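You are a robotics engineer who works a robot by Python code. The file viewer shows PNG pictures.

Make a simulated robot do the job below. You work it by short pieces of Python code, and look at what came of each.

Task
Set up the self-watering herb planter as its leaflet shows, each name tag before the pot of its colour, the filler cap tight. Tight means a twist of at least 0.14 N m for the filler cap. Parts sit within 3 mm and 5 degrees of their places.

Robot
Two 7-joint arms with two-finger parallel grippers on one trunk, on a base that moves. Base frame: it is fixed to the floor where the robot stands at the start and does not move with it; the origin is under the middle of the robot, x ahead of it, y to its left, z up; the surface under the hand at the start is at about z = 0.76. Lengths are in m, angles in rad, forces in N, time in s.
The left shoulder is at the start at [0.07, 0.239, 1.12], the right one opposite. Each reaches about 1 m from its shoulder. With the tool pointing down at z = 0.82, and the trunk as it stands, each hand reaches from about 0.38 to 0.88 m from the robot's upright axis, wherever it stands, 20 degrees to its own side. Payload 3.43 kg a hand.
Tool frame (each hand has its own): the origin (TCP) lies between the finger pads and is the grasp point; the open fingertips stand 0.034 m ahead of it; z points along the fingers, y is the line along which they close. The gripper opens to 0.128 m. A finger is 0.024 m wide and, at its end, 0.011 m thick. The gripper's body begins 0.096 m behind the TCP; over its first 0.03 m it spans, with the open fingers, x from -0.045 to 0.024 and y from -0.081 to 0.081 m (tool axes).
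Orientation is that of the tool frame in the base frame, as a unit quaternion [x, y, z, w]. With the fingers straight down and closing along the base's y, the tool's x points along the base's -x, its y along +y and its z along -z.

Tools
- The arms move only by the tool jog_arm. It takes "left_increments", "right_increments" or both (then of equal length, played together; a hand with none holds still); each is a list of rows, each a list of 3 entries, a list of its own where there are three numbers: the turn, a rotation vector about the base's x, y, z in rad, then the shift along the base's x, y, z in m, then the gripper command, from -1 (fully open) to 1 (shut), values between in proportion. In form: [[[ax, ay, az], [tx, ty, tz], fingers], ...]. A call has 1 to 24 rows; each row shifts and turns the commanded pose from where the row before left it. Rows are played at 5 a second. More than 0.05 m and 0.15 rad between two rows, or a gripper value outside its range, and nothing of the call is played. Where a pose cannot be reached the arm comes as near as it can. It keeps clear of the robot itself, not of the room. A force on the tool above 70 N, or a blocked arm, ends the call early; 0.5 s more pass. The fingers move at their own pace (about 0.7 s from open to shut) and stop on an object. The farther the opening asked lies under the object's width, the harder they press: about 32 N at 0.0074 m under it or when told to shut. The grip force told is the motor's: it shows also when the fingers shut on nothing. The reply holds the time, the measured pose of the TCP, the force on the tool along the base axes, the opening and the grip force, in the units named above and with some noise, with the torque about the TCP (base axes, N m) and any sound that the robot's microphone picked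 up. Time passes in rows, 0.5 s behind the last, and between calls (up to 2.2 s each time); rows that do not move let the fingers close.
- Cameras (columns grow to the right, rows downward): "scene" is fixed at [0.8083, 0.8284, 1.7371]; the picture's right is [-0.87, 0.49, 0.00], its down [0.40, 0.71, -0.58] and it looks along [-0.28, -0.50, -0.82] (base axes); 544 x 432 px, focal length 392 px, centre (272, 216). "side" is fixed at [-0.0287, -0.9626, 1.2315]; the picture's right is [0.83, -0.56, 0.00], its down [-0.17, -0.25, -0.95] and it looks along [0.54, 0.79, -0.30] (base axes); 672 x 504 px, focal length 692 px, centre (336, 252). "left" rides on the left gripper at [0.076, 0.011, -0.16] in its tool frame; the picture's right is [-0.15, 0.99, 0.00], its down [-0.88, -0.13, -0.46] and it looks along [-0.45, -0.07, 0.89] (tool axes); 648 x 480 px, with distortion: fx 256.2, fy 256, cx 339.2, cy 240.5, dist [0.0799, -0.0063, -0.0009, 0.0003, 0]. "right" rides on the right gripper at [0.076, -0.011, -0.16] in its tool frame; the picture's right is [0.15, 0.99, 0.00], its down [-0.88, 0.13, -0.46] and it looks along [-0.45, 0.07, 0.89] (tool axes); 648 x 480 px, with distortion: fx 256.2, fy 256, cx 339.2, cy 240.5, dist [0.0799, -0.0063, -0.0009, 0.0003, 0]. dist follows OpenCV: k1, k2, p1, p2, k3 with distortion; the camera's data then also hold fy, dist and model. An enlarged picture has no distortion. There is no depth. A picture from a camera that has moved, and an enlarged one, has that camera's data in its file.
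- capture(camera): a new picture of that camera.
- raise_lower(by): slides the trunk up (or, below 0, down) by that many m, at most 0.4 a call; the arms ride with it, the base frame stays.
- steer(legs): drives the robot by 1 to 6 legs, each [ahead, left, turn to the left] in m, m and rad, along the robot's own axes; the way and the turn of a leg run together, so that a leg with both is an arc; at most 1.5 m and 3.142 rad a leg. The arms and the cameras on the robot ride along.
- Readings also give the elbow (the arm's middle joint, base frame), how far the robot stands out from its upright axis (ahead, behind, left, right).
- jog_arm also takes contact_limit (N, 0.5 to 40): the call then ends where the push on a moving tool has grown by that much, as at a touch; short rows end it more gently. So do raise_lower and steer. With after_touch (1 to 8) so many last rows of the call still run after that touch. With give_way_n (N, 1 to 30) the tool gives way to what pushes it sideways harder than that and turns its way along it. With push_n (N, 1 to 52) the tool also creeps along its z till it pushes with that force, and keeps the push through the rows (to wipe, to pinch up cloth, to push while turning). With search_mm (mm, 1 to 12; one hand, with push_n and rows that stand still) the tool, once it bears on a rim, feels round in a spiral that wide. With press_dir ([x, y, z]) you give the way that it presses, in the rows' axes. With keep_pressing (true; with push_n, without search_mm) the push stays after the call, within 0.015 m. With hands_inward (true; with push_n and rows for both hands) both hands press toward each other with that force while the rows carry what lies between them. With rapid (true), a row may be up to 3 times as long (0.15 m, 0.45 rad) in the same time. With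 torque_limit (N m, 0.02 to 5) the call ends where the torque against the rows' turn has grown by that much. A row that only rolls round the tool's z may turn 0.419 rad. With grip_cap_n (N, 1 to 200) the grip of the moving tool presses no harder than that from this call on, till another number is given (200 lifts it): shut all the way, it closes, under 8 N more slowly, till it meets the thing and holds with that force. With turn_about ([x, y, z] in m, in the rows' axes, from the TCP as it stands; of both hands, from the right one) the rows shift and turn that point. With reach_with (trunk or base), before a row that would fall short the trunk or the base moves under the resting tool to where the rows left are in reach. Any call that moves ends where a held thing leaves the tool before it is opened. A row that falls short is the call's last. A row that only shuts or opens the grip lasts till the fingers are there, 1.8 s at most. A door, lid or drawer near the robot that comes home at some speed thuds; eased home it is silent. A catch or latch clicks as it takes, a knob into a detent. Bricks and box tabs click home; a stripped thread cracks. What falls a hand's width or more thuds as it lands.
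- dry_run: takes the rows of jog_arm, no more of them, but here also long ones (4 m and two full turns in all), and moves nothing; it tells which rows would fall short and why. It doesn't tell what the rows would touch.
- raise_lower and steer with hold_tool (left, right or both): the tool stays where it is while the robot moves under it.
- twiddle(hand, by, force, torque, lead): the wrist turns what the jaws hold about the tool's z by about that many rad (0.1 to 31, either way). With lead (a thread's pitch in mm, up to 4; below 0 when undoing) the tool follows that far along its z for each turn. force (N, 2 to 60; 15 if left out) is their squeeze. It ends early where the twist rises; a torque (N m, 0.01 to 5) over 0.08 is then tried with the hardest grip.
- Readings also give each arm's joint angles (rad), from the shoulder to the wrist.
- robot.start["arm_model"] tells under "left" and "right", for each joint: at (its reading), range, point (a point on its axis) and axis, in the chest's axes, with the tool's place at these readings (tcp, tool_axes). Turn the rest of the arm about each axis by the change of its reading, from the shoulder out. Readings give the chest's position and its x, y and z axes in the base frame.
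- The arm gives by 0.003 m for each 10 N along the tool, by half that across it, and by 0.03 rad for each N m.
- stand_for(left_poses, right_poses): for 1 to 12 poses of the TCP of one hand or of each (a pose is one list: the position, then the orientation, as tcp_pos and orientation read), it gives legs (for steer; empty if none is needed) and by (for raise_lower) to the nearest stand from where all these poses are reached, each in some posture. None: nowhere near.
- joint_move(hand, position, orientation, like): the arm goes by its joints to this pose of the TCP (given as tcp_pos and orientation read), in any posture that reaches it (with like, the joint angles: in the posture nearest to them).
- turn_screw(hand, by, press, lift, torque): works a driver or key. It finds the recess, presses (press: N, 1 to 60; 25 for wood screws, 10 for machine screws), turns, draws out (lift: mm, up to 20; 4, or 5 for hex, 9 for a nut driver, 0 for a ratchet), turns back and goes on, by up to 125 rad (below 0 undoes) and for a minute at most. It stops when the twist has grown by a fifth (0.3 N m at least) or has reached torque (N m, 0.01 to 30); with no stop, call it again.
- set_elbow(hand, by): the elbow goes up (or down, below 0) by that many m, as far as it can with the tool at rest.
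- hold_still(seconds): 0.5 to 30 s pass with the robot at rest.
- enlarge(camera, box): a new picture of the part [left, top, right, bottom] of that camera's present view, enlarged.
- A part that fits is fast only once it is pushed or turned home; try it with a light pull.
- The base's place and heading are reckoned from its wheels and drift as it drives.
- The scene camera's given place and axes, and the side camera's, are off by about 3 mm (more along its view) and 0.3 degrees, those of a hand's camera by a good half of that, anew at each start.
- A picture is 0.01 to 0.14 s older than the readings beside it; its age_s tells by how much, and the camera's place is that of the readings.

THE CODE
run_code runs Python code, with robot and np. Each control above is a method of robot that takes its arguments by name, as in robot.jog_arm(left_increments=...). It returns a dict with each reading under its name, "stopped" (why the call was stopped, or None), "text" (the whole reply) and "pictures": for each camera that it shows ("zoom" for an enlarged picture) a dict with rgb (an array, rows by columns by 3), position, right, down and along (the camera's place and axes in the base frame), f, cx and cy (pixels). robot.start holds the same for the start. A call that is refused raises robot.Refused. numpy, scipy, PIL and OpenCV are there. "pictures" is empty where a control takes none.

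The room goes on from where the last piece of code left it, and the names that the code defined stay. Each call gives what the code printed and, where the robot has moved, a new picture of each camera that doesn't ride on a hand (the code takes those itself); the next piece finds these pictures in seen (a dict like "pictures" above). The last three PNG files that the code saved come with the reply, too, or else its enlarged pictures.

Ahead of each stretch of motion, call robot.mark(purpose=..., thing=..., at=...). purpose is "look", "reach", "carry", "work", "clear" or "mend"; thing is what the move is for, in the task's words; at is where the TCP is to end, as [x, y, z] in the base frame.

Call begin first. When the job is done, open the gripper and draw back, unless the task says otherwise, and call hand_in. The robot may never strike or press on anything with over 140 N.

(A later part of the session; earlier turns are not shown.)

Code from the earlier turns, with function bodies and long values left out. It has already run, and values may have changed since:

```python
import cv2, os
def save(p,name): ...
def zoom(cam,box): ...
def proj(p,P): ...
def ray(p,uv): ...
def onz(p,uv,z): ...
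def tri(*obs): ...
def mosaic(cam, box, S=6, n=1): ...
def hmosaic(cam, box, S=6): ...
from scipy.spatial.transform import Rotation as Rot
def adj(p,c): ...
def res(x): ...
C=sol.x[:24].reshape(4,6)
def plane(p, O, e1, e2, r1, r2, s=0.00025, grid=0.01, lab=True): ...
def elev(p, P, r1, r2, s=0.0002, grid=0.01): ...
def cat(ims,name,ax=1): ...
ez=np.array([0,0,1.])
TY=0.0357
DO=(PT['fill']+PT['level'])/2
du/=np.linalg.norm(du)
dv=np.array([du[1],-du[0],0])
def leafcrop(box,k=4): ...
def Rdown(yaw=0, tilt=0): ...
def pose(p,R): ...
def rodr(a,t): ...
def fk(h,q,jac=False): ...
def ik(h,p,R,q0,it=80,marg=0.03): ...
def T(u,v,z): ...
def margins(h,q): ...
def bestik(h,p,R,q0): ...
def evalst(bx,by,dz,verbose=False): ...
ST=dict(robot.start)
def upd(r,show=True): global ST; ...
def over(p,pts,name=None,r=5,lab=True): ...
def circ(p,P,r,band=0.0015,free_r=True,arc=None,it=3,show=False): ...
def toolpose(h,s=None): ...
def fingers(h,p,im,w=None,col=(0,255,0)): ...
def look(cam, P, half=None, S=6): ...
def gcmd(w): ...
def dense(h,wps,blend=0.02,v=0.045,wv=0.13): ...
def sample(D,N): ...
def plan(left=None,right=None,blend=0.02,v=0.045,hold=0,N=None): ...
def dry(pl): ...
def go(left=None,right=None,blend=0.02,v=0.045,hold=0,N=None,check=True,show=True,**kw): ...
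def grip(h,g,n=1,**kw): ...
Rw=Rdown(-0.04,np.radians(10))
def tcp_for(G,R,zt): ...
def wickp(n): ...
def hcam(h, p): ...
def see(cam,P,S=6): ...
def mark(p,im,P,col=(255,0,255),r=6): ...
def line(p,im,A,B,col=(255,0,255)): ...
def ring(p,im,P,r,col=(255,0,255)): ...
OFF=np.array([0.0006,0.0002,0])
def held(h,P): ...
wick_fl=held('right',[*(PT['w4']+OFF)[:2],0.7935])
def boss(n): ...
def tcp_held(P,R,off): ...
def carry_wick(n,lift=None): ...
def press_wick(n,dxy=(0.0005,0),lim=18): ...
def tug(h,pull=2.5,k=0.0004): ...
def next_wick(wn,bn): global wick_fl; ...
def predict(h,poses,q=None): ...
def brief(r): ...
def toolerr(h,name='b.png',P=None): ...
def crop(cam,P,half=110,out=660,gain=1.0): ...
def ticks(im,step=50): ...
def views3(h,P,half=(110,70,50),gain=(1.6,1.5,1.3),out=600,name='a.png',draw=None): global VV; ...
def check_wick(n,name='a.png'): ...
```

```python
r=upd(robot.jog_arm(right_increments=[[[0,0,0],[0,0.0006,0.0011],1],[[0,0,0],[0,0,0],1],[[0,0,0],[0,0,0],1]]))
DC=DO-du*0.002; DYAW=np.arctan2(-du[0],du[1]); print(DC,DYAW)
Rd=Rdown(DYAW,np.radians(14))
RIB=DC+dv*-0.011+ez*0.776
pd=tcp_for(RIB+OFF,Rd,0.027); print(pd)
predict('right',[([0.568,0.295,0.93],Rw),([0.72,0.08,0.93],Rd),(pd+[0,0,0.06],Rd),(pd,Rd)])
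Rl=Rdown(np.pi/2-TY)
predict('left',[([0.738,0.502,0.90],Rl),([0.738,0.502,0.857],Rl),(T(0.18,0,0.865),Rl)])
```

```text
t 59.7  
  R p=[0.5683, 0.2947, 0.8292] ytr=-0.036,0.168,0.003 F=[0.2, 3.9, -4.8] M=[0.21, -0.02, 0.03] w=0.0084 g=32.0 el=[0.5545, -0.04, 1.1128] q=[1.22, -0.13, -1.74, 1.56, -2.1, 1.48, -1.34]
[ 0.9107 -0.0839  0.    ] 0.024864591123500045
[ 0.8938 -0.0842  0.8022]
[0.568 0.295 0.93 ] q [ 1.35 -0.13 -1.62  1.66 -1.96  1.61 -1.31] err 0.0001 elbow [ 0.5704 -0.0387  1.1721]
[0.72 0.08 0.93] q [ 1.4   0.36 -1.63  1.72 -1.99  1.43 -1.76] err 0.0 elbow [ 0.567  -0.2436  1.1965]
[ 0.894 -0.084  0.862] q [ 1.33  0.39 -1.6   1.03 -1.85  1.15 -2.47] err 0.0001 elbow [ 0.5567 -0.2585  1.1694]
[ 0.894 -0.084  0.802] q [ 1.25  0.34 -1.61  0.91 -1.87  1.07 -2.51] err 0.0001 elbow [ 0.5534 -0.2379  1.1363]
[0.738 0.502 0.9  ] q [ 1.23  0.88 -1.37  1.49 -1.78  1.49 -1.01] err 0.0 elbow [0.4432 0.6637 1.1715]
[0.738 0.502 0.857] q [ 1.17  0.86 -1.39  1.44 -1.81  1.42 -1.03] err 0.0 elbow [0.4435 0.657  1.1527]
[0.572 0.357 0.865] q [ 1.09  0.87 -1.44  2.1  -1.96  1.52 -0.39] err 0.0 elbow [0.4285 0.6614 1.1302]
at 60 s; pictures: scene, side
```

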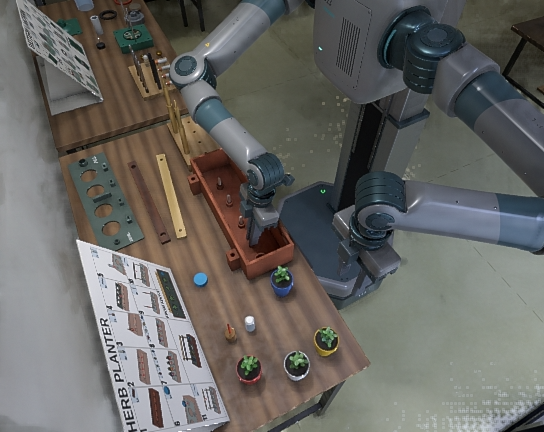

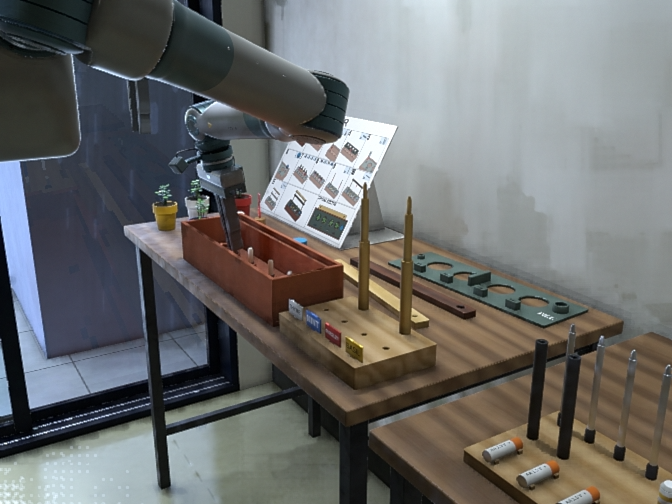

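```python
ACT=['left','right']
t,R=toolpose('right')
robot.mark(purpose='clear',thing='wick',at=[t[0],t[1],0.92])
r=grip('right',gcmd(0.032))
FL=np.array([0.7377,0.502,0])+OFF
robot.mark(purpose='reach',thing='float',at=[FL[0],FL[1],0.857])
t,R=toolpose('right')
r=go(right=[([t[0],t[1],0.925],Rw),([0.72,0.08,0.93],Rd),(pd+[0,0,0.075],Rd),(pd+[0,0,0.04],Rd,None,0.025)],
     left=[([0.70,0.52,0.97],Rdown(1.3),gcmd(0.03)),(FL+ez*0.93,Rl),(FL+ez*0.897,Rl,None,0.025)],hold=1)
def d(c,p,im):
    fingers('left',p,im); line(p,im,FL+ez*0.79,FL+ez*0.853); ring(p,im,FL+ez*0.79,0.0125)
views3('left',FL+ez*0.835,half=(230,150,110),gain=(1,1.3,1.2),draw=d)
m=hcam('right',hmosaic('right',[140,130,540,300],S=4))
cat([plane(m,DC+OFF+ez*0.7652,-du,dv,(-0.22,0.22),(-0.085,0.04),s=0.00025),plane(m,DC+OFF+ez*0.785,-du,dv,(-0.22,0.22),(-0.085,0.04),s=0.00025)],'b.png',0)
```

```text
t 60.7  
  L p=[0.4971, 0.599, 1.0385] ytr=-0.004,0.002,0.002 F=[-0.4, -0.3, 0.0] M=[0.04, -0.03, -0.01] w=0.0403 g=0.0 el=[0.2102, 0.7778, 1.265] q=[1.35, 1.54, -1.3, 2.2, -1.56, 1.61, -2.48]
  R p=[0.5678, 0.2965, 0.8285] ytr=-0.036,0.168,0.003 F=[-0.3, 0.1, 0.2] M=[0.06, 0.02, 0.03] w=0.0322 g=0.1 el=[0.5545, -0.04, 1.1128] q=[1.21, -0.13, -1.74, 1.56, -2.09, 1.48, -1.34]
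t 64.9  
  L p=[0.7372, 0.5026, 0.8977] ytr=1.534,-0.000,0.003 F=[-0.5, -0.4, -0.6] M=[-0.01, 0.03, -0.01] w=0.0302 g=0.2 el=[0.439, 0.664, 1.1725] q=[1.23, 0.89, -1.37, 1.51, -1.78, 1.49, -1.0]
  R p=[0.8937, -0.0846, 0.8422] ytr=0.023,0.247,-0.009 F=[0.3, 0.2, -0.4] M=[0.01, 0.01, 0.02] w=0.0322 g=0.0 el=[0.5566, -0.2627, 1.1611] q=[1.32, 0.39, -1.62, 1.04, -1.87, 1.13, -2.44]
at 65 s; pictures: scene, side, a.png, b.png
```

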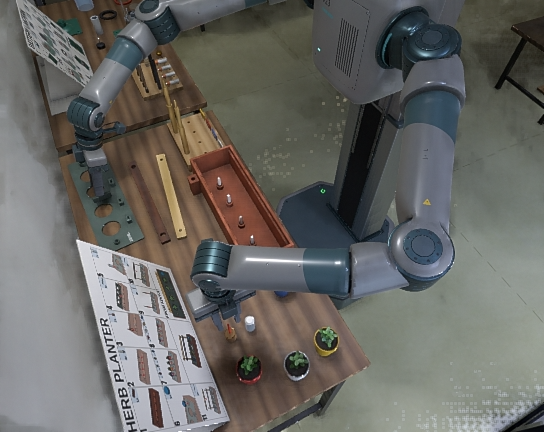

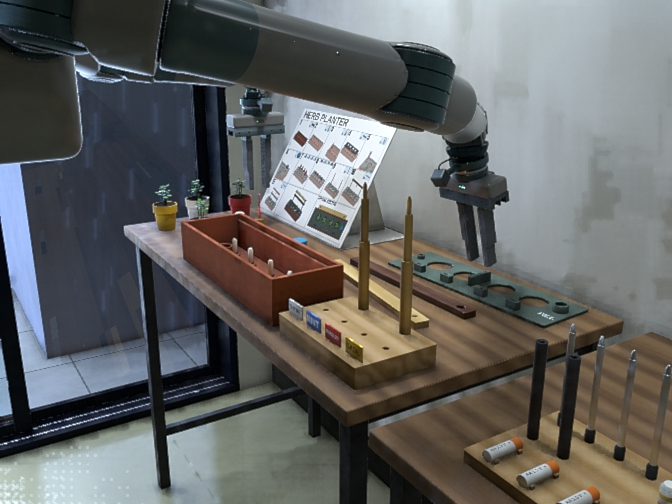

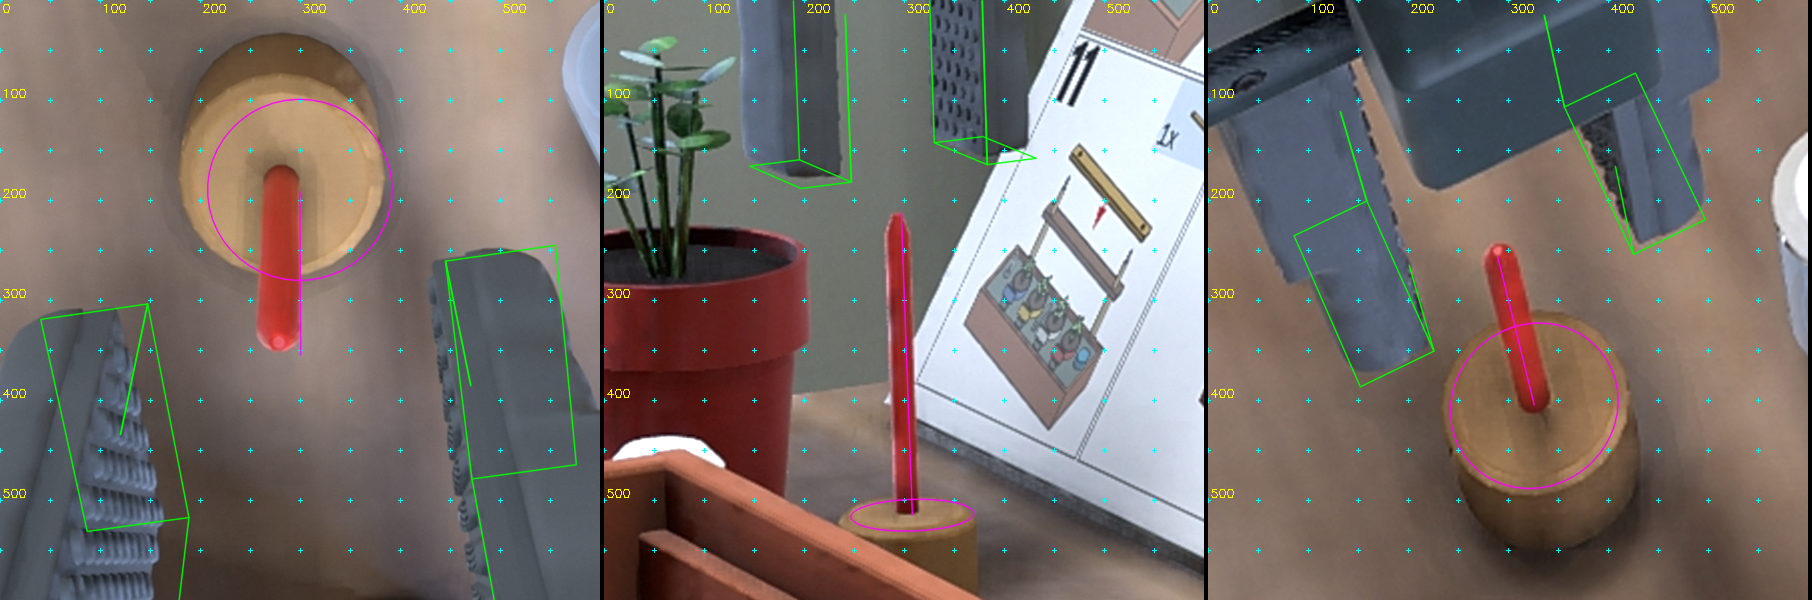

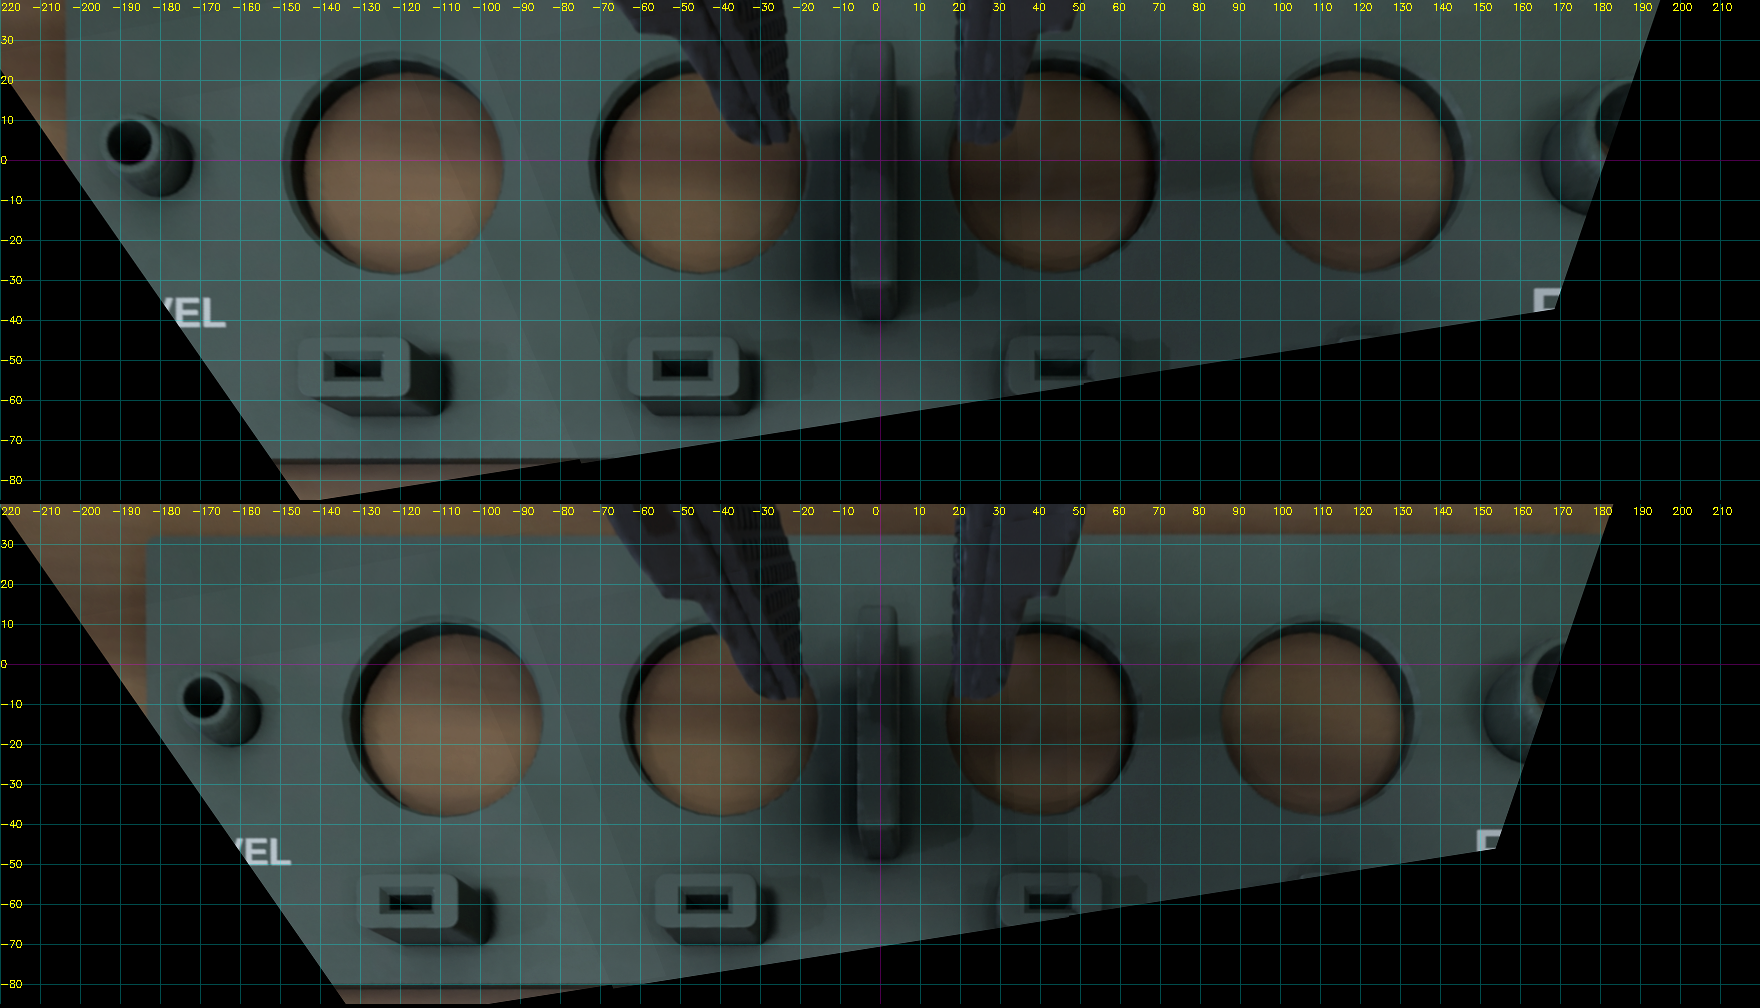

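```python
def camintool(h,p):
    t,R=toolpose(h); return R.inv().apply(np.array(p['position'])-t),R.inv().apply(np.array([p['right'],p['down'],p['along']]))
for h in ['left','right']:
    p=robot.capture(camera=h)['pictures'][h]; print(h,*camintool(h,p),p['age_s'])
def toolview(h,zt,rx=(-0.03,0.03),ry=(-0.035,0.035),s=0.0001,S=4,gain=1.5,grid=0.005):
    t,R=toolpose(h); O=t+R.apply([0,0,zt]); z=see(h,O,S=S); z['rgb']=np.clip(z['rgb']*float(gain),0,255).astype(np.uint8)
    return plane(z,O,R.apply([0,1,0]),R.apply([1,0,0]),ry,rx,s=s,grid=grid)
cat([toolview('left',0.034,gain=1),toolview('right',0.034,gain=2.5)],'a.png')
print(C)
```

```text
left [ 0.0759  0.0106 -0.1591] [[-0.1464  0.9892  0.0017]
 [-0.88   -0.1294 -0.457 ]
 [-0.4519 -0.0684  0.8895]] 0.028
right [ 0.0774 -0.0126 -0.1595] [[ 0.1471  0.9892 -0.002 ]
 [-0.8798  0.13   -0.457 ]
 [-0.4518  0.069   0.8894]] 0.018
[[ 0.0005  0.0007  0.0003  0.0014  0.0048  0.0029]
 [-0.0003  0.0008  0.0001 -0.0006  0.0025  0.0008]
 [ 0.0002 -0.0004  0.0006 -0.0008 -0.0017 -0.0027]
 [-0.0007  0.0006 -0.0008  0.0002 -0.0003  0.0017]]
at 65 s; pictures: a.png
```

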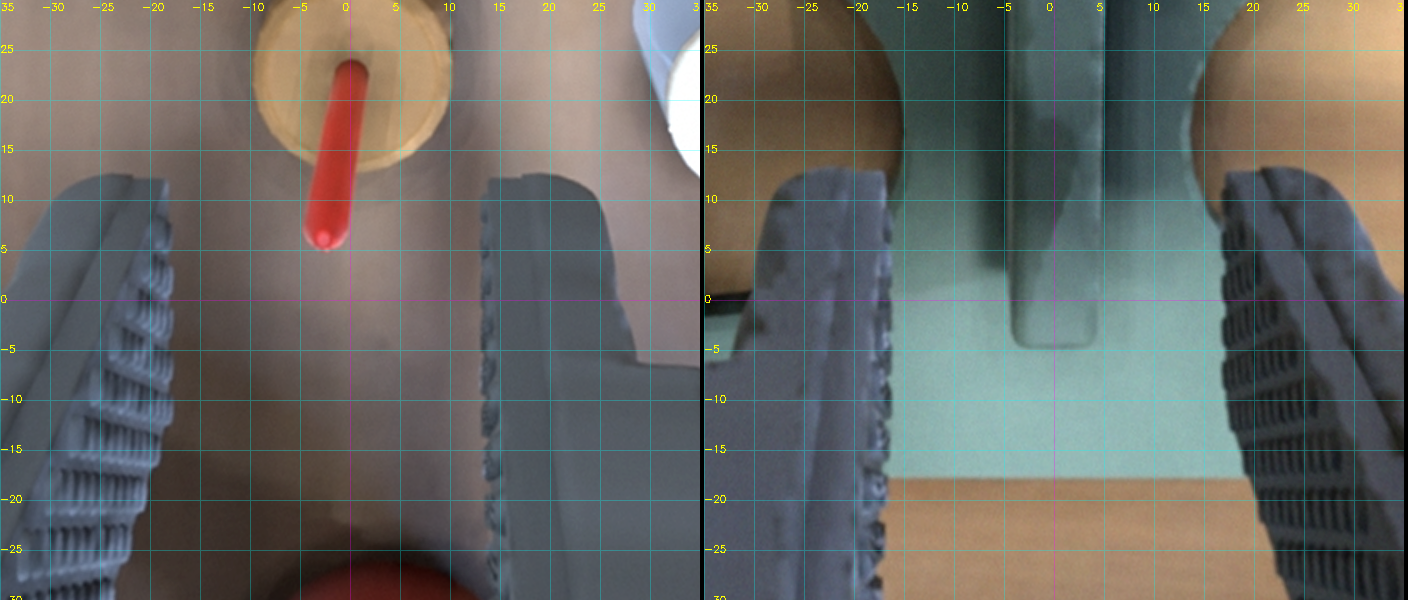

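```python
C2T={}
def camR(p):
    U,_,Vt=np.linalg.svd(np.array([p['right'],p['down'],p['along']]).T); return Rot.from_matrix(U@Vt)
for h,o in [('left',[0.0003,-0.0023,0]),('right',[0.0009,0.00025,0])]:
    p=hcam(h,robot.capture(camera=h)['pictures'][h]); t,R=toolpose(h); Rc=camR(p)
    C2T[h]=(Rc.inv().apply(t+R.apply(o)-p['position']),Rc.inv()*R)
def ctool(h,p=None):
    p=p or hcam(h,robot.capture(camera=h)['pictures'][h]); Rc=camR(p); return np.array(p['position'])+Rc.apply(C2T[h][0]),Rc*C2T[h][1]
def fingers(h,p,im,w=None,col=(0,255,0),cam=False):
    t,R=ctool(h,p) if cam else toolpose(h); w=ST[h+'_gripper_width'] if w is None else w
    for sg in(-1,1):
        pts=np.array([[-0.012,sg*w/2,0.0],[-0.012,sg*w/2,0.034],[0.012,sg*w/2,0.034],[0.012,sg*w/2,0.0],[0.012,sg*w/2,0.034],[0.012,sg*(w/2+0.011),0.034],[-0.012,sg*(w/2+0.011),0.034],[-0.012,sg*w/2,0.034]])
        uv=proj(p,t+R.apply(pts)); cv2.polylines(im,[np.round(uv*16).astype(np.int32)],False,col,1,cv2.LINE_AA,4)
    return im
ACT=['left']
t,R=toolpose('left')
p=np.array([t[0]+0.0011,t[1]-0.0017,0.858])
r=go(left=[(p,Rl)],v=0.014,check=False)
r=grip('left',1.0)
RING=T(0.18,0,0.7862)+OFF
fl_b=np.array([0,0,toolpose('left')[0][2]-0.76])   # cork bottom in the tool frame
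q=tcp_held([RING[0],RING[1],0.766],Rl,fl_b)
robot.mark(purpose='carry',thing='float',at=q.tolist())
t,R=toolpose('left')
r=go(left=[(t+[0,0,0.01],Rl,None,0.015),([t[0],t[1],0.99],Rl),([0.66,0.40,0.99],Rl),([q[0],q[1],0.98],Rl),(q+[0,0,0.08],Rl),(q+[0,0,0.028],Rl,None,0.02)],blend=0.015,hold=1)
def dfl(c,p,im):
    t,R=ctool('left',p) if c=='left' else toolpose('left'); o=0 if c=='left' else -OFF
    B=t+R.apply(fl_b)+o; ring(p,im,B,0.014); ring(p,im,B+ez*0.029,0.014); ring(p,im,RING+o,0.0188,(0,255,0))
views3('left',RING+ez*0.015,half=(170,130,100),gain=(1.2,1.5,1.3),draw=dfl)
```

```text
t 66.3  
  L p=[0.7403, 0.5, 0.858] ytr=1.534,-0.000,0.003 F=[0.4, 0.1, 0.3] M=[-0.01, 0.03, -0.02] w=0.0302 g=0.0 el=[0.4424, 0.6566, 1.1552] q=[1.18, 0.87, -1.39, 1.47, -1.81, 1.43, -1.02]
t 66.8  
  L p=[0.74, 0.5002, 0.8576] ytr=1.534,-0.000,0.003 F=[0.0, -0.1, 0.7] M=[-0.02, -0.02, 0.01] w=0.0036 g=32.1 el=[0.4424, 0.6566, 1.1552] q=[1.18, 0.87, -1.38, 1.46, -1.81, 1.42, -1.02]
t 70.2  
  L p=[0.5706, 0.3561, 0.891] ytr=1.537,0.000,-0.006 F=[-0.3, 0.3, -0.3] M=[-0.01, 0.01, -0.01] w=0.0036 g=31.7 el=[0.4287, 0.665, 1.1479] q=[1.14, 0.9, -1.43, 2.16, -1.92, 1.55, -0.36]
at 70 s; pictures: scene, side, a.png
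```

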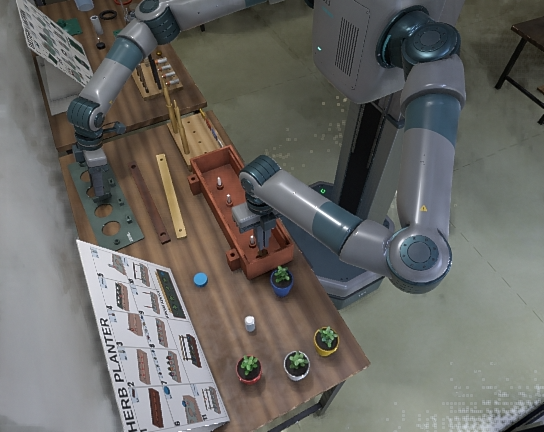

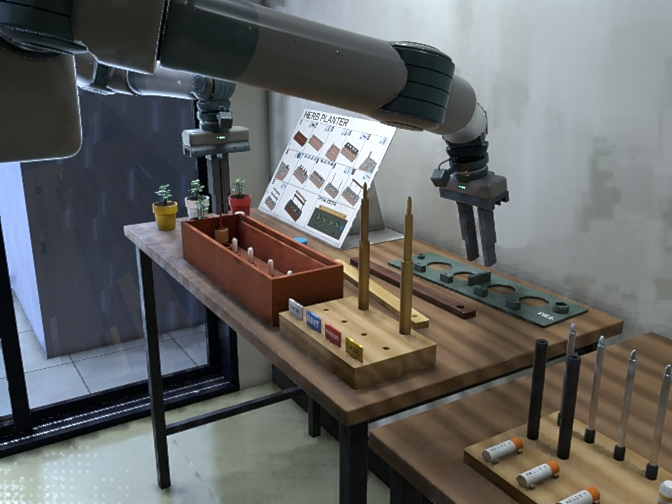

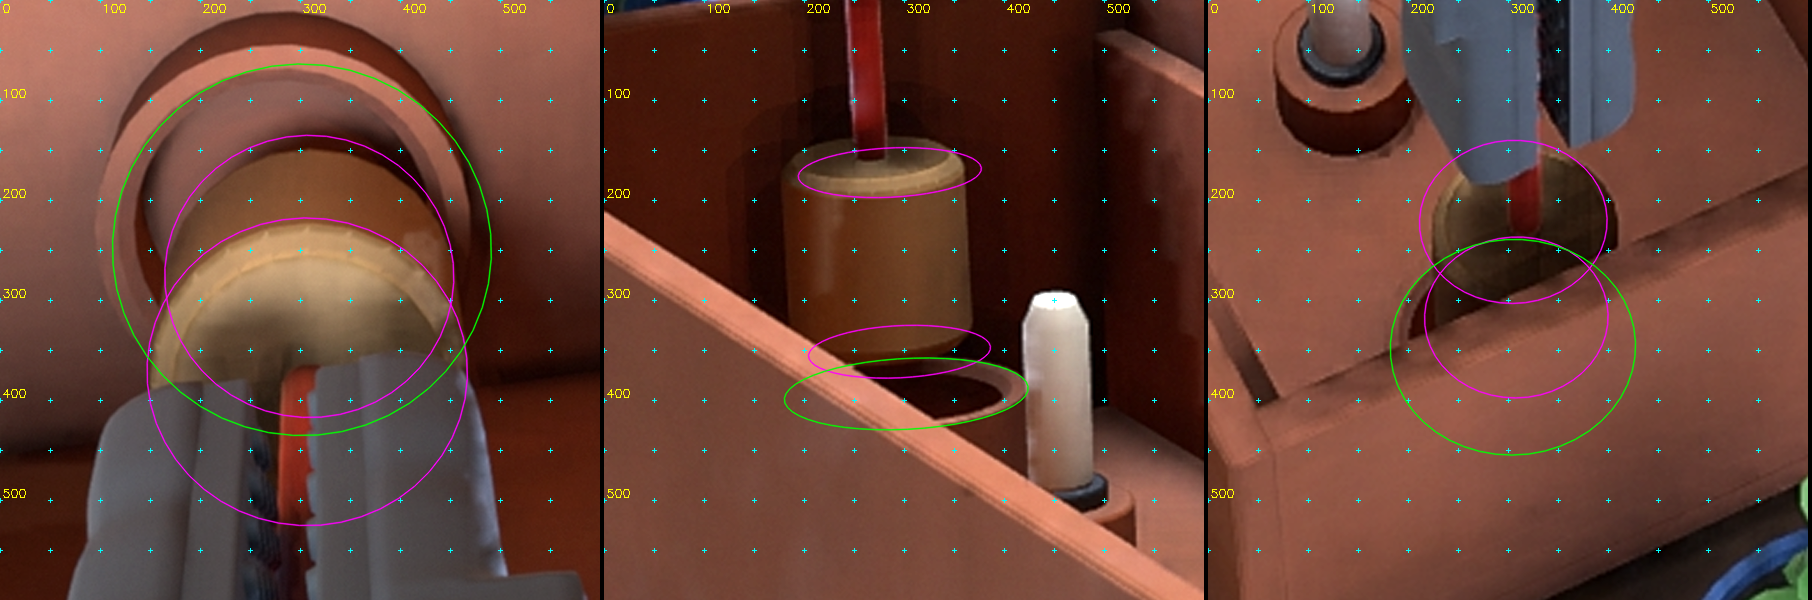

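```python
p=VV['left']; t,R=ctool('left',p); B=t+R.apply(fl_b); print('ctool - reading',t-toolpose('left')[0])
Pr,rr,inl=circ(p,RING+[0.0019,-0.0022,0],0.0188,band=0.001,arc=(np.pi*0.95,np.pi*2.05)); print(Pr-RING,rr,inl)
Pc,rc,inl=circ(p,B+ez*0.0285,0.014,band=0.001,arc=(np.pi*1.1,np.pi*1.9),free_r=False); print(Pc-B,rc,inl)
dxy=(Pr-Pc)[:2]; print('needed',dxy)
assert np.linalg.norm(dxy-[0.0026,-0.0026])<0.0013
t,R=toolpose('left'); a=t+[dxy[0],dxy[1],-0.003]
r=go(left=[(a,Rl,None,0.003),([a[0],a[1],0.861],Rl,None,0.005)],blend=0,hold=1,check=False,contact_limit=3)
views3('left',RING+ez*0.015,half=(170,130,100),gain=(1.2,1.5,1.3),draw=dfl)
```

```text
ctool - reading [0.0007 0.0011 0.0002]
[ 0.0014 -0.0024  0.    ] 0.018593773436395053 1.0
[-0.0001  0.0007  0.0285] 0.014 0.9875
needed [ 0.0023 -0.0034]
t 72.6 ["stopped in row 9 (left hand): the force on the tool changed by as much as was asked; the commanded pose now lies on the row's line, as far along as the tool got"] STOPPED
  L p=[0.5744, 0.3536, 0.8688] ytr=1.537,0.006,0.006 F=[-0.5, -0.4, 0.2] M=[-0.01, -0.03, 0.04] w=0.0036 g=32.3 el=[0.4306, 0.6534, 1.1332] q=[1.11, 0.87, -1.45, 2.12, -1.95, 1.53, -0.37]
at 73 s; pictures: scene, side, a.png
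```

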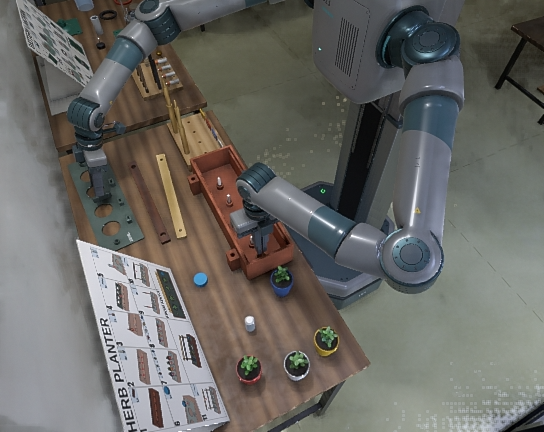

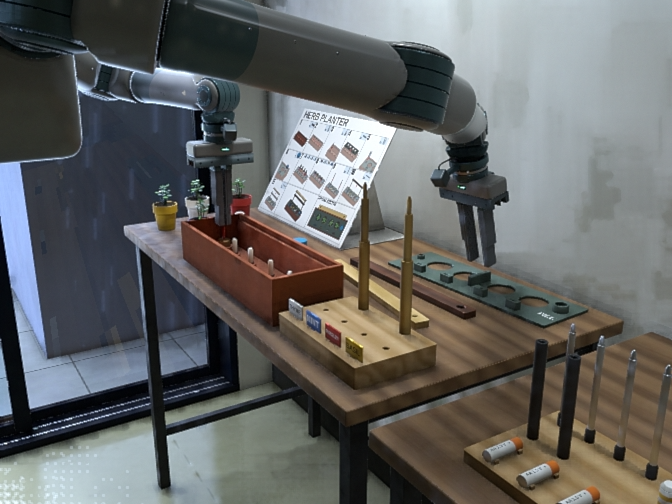

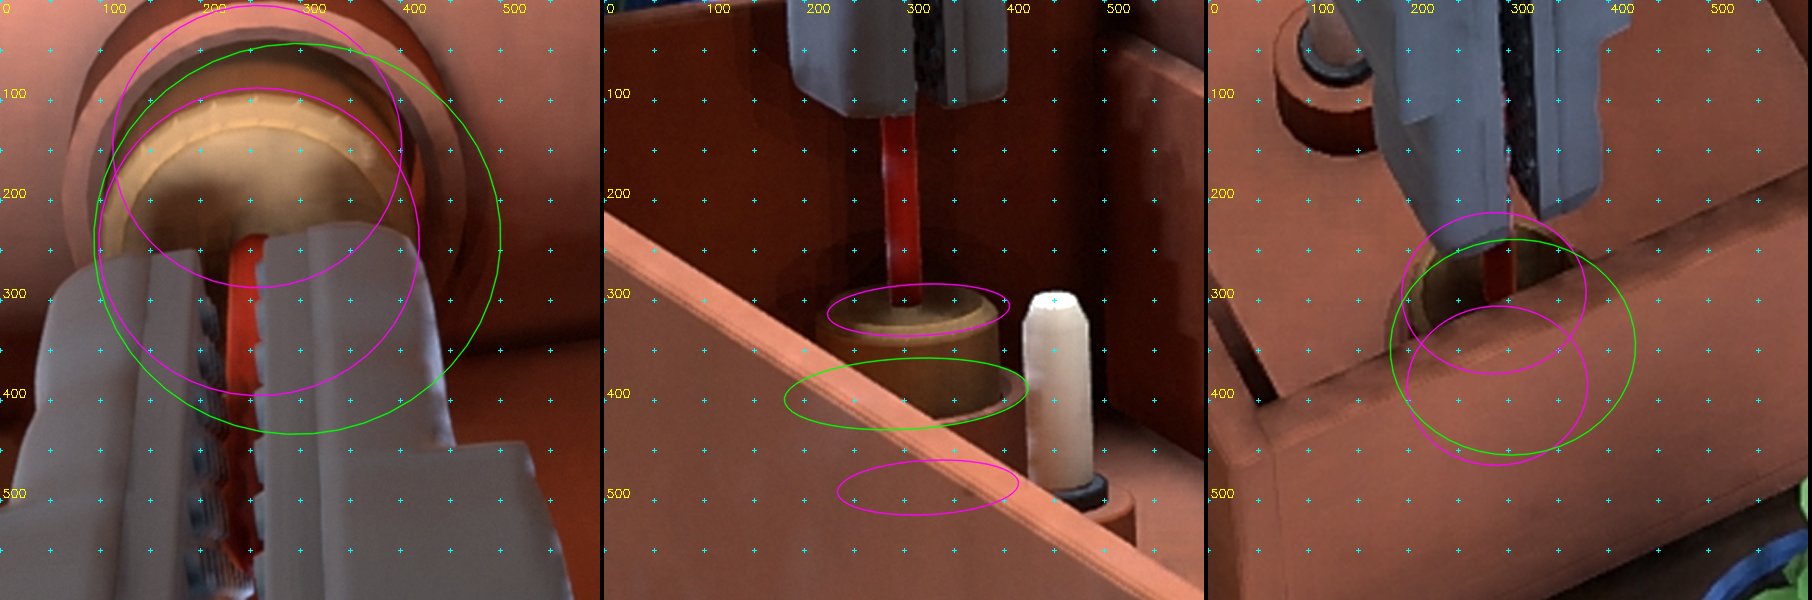

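```python
t,R=toolpose('left'); a=t+[-0.0006,0.0003,0]
r=go(left=[(a,Rl,None,0.002),([a[0],a[1],0.8615],Rl,None,0.002)],blend=0,hold=2,check=False,contact_limit=3)
views3('left',RING+ez*0.015,half=(170,130,100),gain=(1.2,1.5,1.3),draw=dfl)
```

```text
t 73.8 ["stopped in row 3 (left hand): the force on the tool changed by as much as was asked; the commanded pose now lies on the row's line, as far along as the tool got"] STOPPED
  L p=[0.5726, 0.3546, 0.8671] ytr=1.537,-0.003,-0.003 F=[-0.4, 0.1, -0.1] M=[0.03, -0.04, -0.02] w=0.0036 g=31.8 el=[0.4265, 0.6593, 1.1353] q=[1.1, 0.88, -1.45, 2.13, -1.96, 1.52, -0.37]
at 74 s; pictures: scene, side, a.png
```

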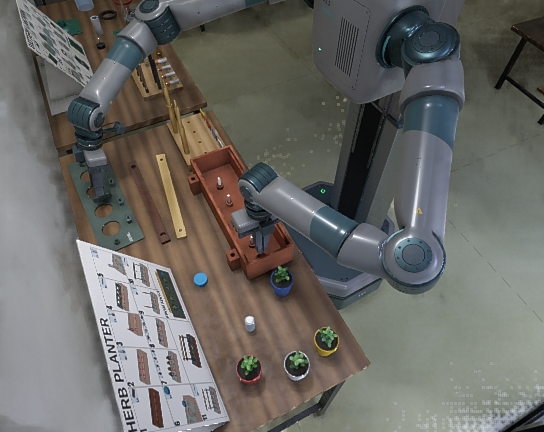

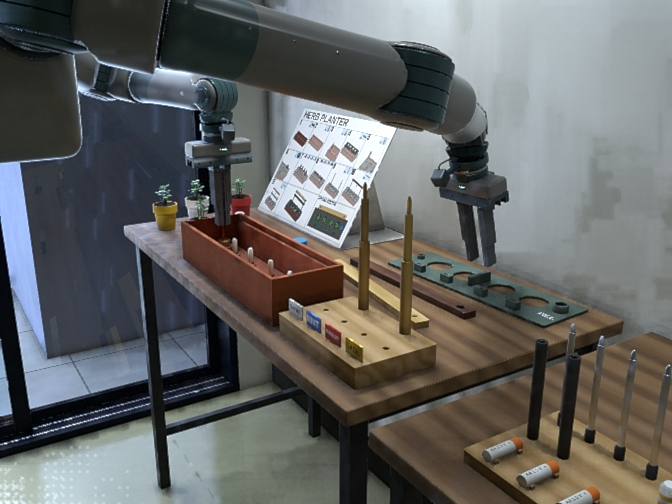

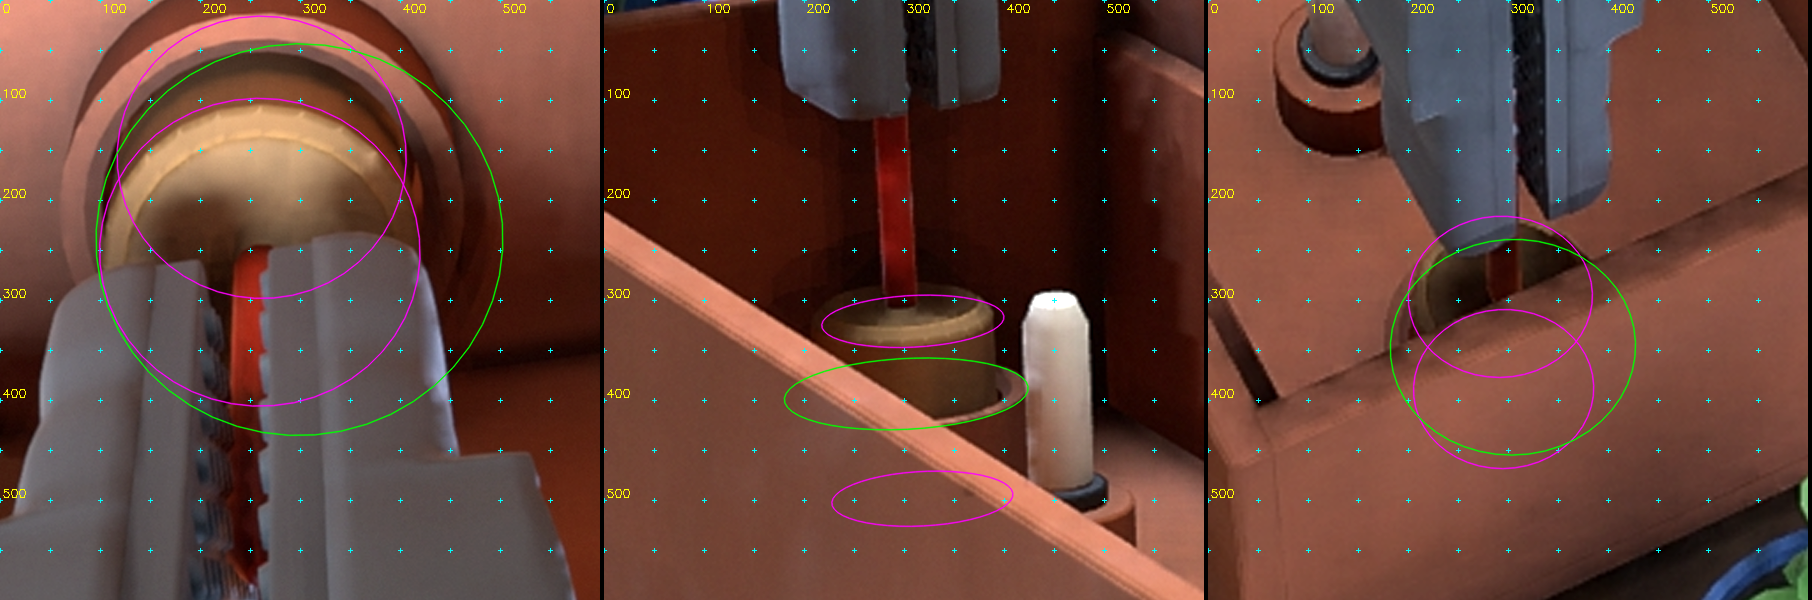

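```python
ACT=['left','right']
robot.mark(purpose='clear',thing='float',at=[0.53,0.58,0.99])
r=grip('left',gcmd(0.024))
t,R=toolpose('left')
r=go(left=[([t[0],t[1],0.915],Rl,None,0.03),([0.56,0.43,0.97],Rl,gcmd(0.03)),([0.53,0.58,0.99],Rl,gcmd(0.045))],blend=0.015)
a=crop('side',T(0.18,0,0.83),130,700,1.4); b=crop('scene',T(0.18,0,0.83),100,700,1.3); ims=[]
for p in [a,b]:
    im=ticks(p['rgb']); line(p,im,T(0.18,0,0.796),T(0.18,0,0.859)); ims.append(im)
cat(ims,'a.png')
m=hcam('right',hmosaic('right',[140,130,540,300],S=4)); t,R=ctool('right',m); print('ctool-reading',t-toolpose('right')[0])
hs=[]
for u in [-0.12,-0.044,0.044,0.12]:
    P,rr,inl=circ(m,DC+OFF+du*(u+0.001)-dv*0.001+ez*0.7652,0.0275,band=0.002,free_r=True); hs.append(P); print(u,(P-DC-OFF)@du,(P-DC-OFF)@dv,rr,inl)
```

```text
t 74.3  
  L p=[0.5721, 0.3547, 0.8671] ytr=1.537,-0.001,-0.001 F=[-0.4, 0.4, -0.3] M=[0.0, -0.03, -0.03] w=0.0243 g=0.0 el=[0.4252, 0.6633, 1.1365] q=[1.1, 0.88, -1.45, 2.13, -1.96, 1.52, -0.37]
  R p=[0.8937, -0.0845, 0.8422] ytr=0.023,0.247,-0.007 F=[0.5, 0.2, 0.6] M=[0.02, 0.0, -0.01] w=0.0322 g=0.1 el=[0.5548, -0.2614, 1.1606] q=[1.32, 0.39, -1.62, 1.04, -1.87, 1.13, -2.44]
t 77.0  
  L p=[0.5304, 0.5813, 0.991] ytr=1.537,-0.006,-0.003 F=[0.1, -0.3, 0.7] M=[-0.03, 0.01, 0.01] w=0.0454 g=0.0 el=[0.2454, 0.7693, 1.2417] q=[1.19, 1.44, -1.26, 2.14, -1.65, 1.53, -0.91]
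  R p=[0.8927, -0.0841, 0.8426] ytr=0.023,0.247,-0.009 F=[0.0, -0.5, 0.1] M=[-0.02, 0.01, -0.03] w=0.0322 g=0.1 el=[0.5547, -0.2595, 1.1639] q=[1.32, 0.39, -1.62, 1.03, -1.87, 1.13, -2.44]
ctool-reading [-0.0006  0.0019 -0.0009]
-0.12 -0.1178525504280244 -0.0014458105042741002 0.02658655747994308 0.7
-0.044 -0.04172161692649831 -0.0015889336185576934 0.02644691900060323 0.7083333333333334
0.044 0.04624368880129743 -0.001919375733703841 0.026357832249798742 0.5916666666666667
0.12 0.12212559506214526 -0.0022384421237938994 0.0264216627589378 0.7833333333333333
at 77 s; pictures: scene, side, a.png
```

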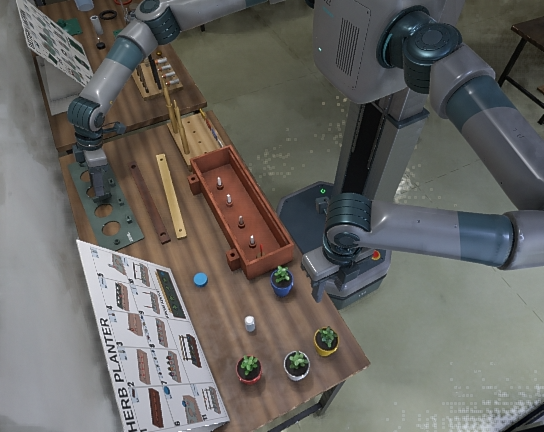

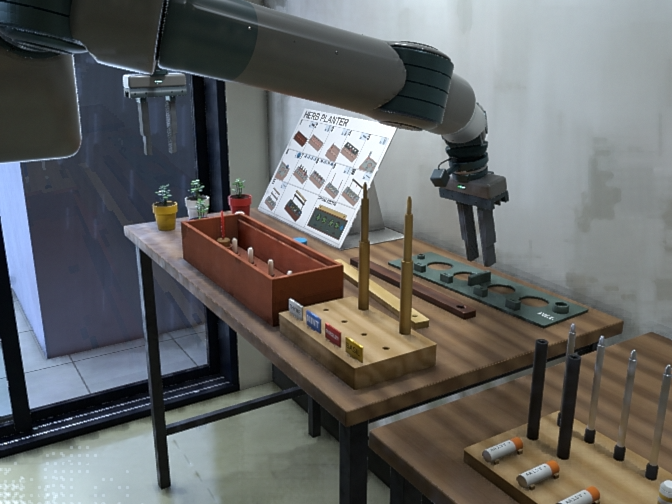

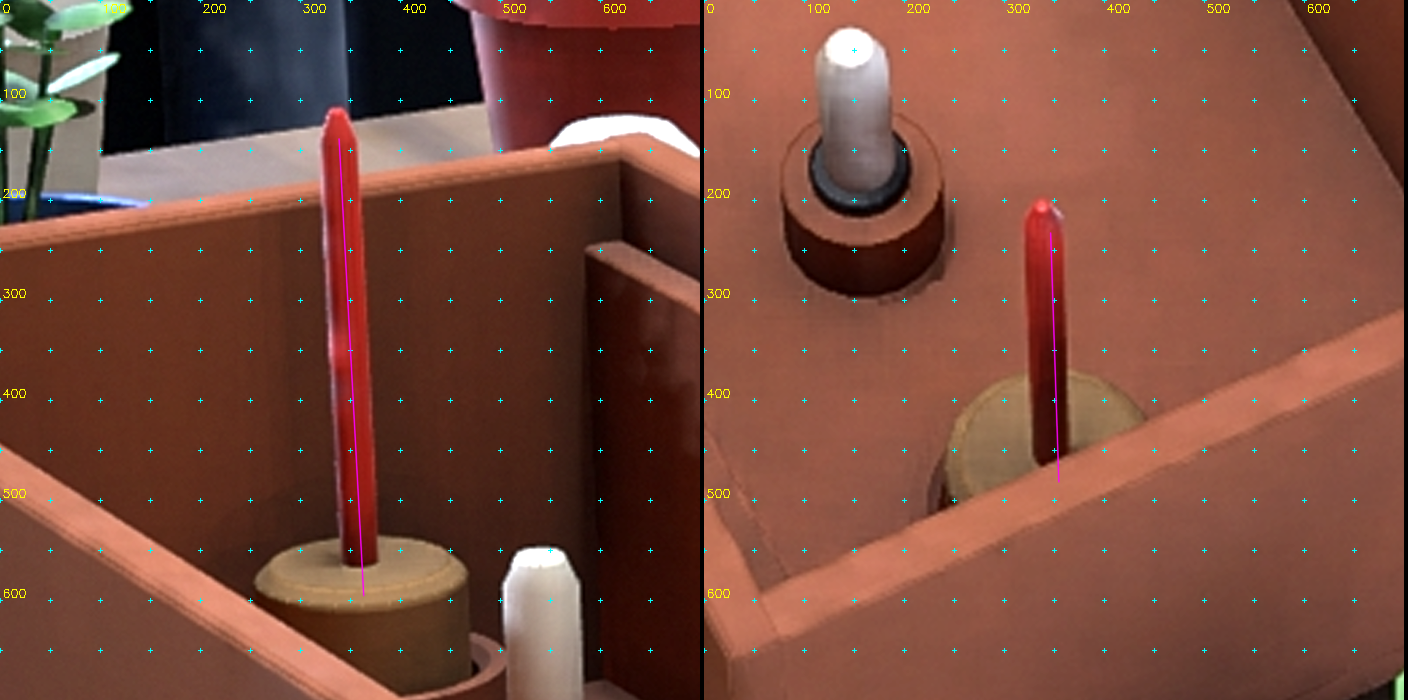

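```python
ACT=['right']
DCr=DC+OFF+du*0.0022-dv*0.0018-np.array([-0.0006,0.0019,0])   # deck hole-line centre in the reading frame
Rd=Rdown(0.027,np.radians(14))
pd=tcp_for(DCr-dv*0.016+ez*0.7772,Rd,0.028); print(pd)
robot.mark(purpose='reach',thing='deck',at=pd.tolist())
r=go(right=[(pd+[0,0,0.012],Rd,None,0.02),(pd,Rd,None,0.006)],blend=0,hold=1,contact_limit=5)
r=grip('right',1.0)
def deckpose(m,guess,gu,z):
    gv=np.array([gu[1],-gu[0],0]); hs=[]
    for u in [-0.12,-0.044,0.044,0.12]:
        P,rr,inl=circ(m,[*(guess+gu*u)[:2],z],0.0265,band=0.0025,free_r=True); hs.append(P); print(u,P,round(rr,5),round(inl,2))
    hs=np.array(hs); c=hs.mean(0); d=(np.array([-0.12,-0.044,0.044,0.12])@hs); sc=np.linalg.norm(d)/(2*(0.12**2+0.044**2)); d/=np.linalg.norm(d); print('scale',sc); return c,d,sc
m=hcam('right',hmosaic('right',[110,130,570,330],S=4)); t,R=ctool('right',m)
c,d,sc=deckpose(m,DCr+t-toolpose('right')[0],du,0.7652)
c=m['position']+(c-m['position'])/sc
deck_c=R.inv().apply(c-t); deck_u=R.inv().apply(d); deck_n=R.inv().apply(ez); print(deck_c,deck_u,deck_n,c)
save(m,'a.png')
```

```text
[ 0.8873 -0.0841  0.8044]
t 79.2  
  R p=[0.8879, -0.0843, 0.8043] ytr=0.032,0.241,0.002 F=[0.2, 0.1, 0.2] M=[0.02, -0.01, 0.02] w=0.0322 g=0.1 el=[0.5503, -0.2567, 1.1423] q=[1.26, 0.38, -1.63, 0.99, -1.88, 1.07, -2.46]
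t 79.8  
  R p=[0.8877, -0.0841, 0.8041] ytr=0.030,0.243,0.000 F=[0.3, -0.6, 0.8] M=[0.07, 0.13, -0.03] w=0.0096 g=31.9 el=[0.5503, -0.2567, 1.1423] q=[1.26, 0.38, -1.63, 0.99, -1.88, 1.08, -2.46]
-0.12 [ 0.9143 -0.2025  0.7652] 0.02654 0.78
-0.044 [ 0.912  -0.1263  0.7652] 0.02647 0.81
0.044 [ 0.9094 -0.0384  0.7652] 0.02645 0.51
0.12 [0.9072 0.0377 0.7652] 0.02643 0.85
scale 1.0010494805234404
[-0.0134 -0.0004  0.0426] [-0.0002  1.     -0.0002] [-0.2411 -0.0002 -0.9705] [ 0.9106 -0.0824  0.7654]
at 80 s; pictures: scene, side, a.png
```

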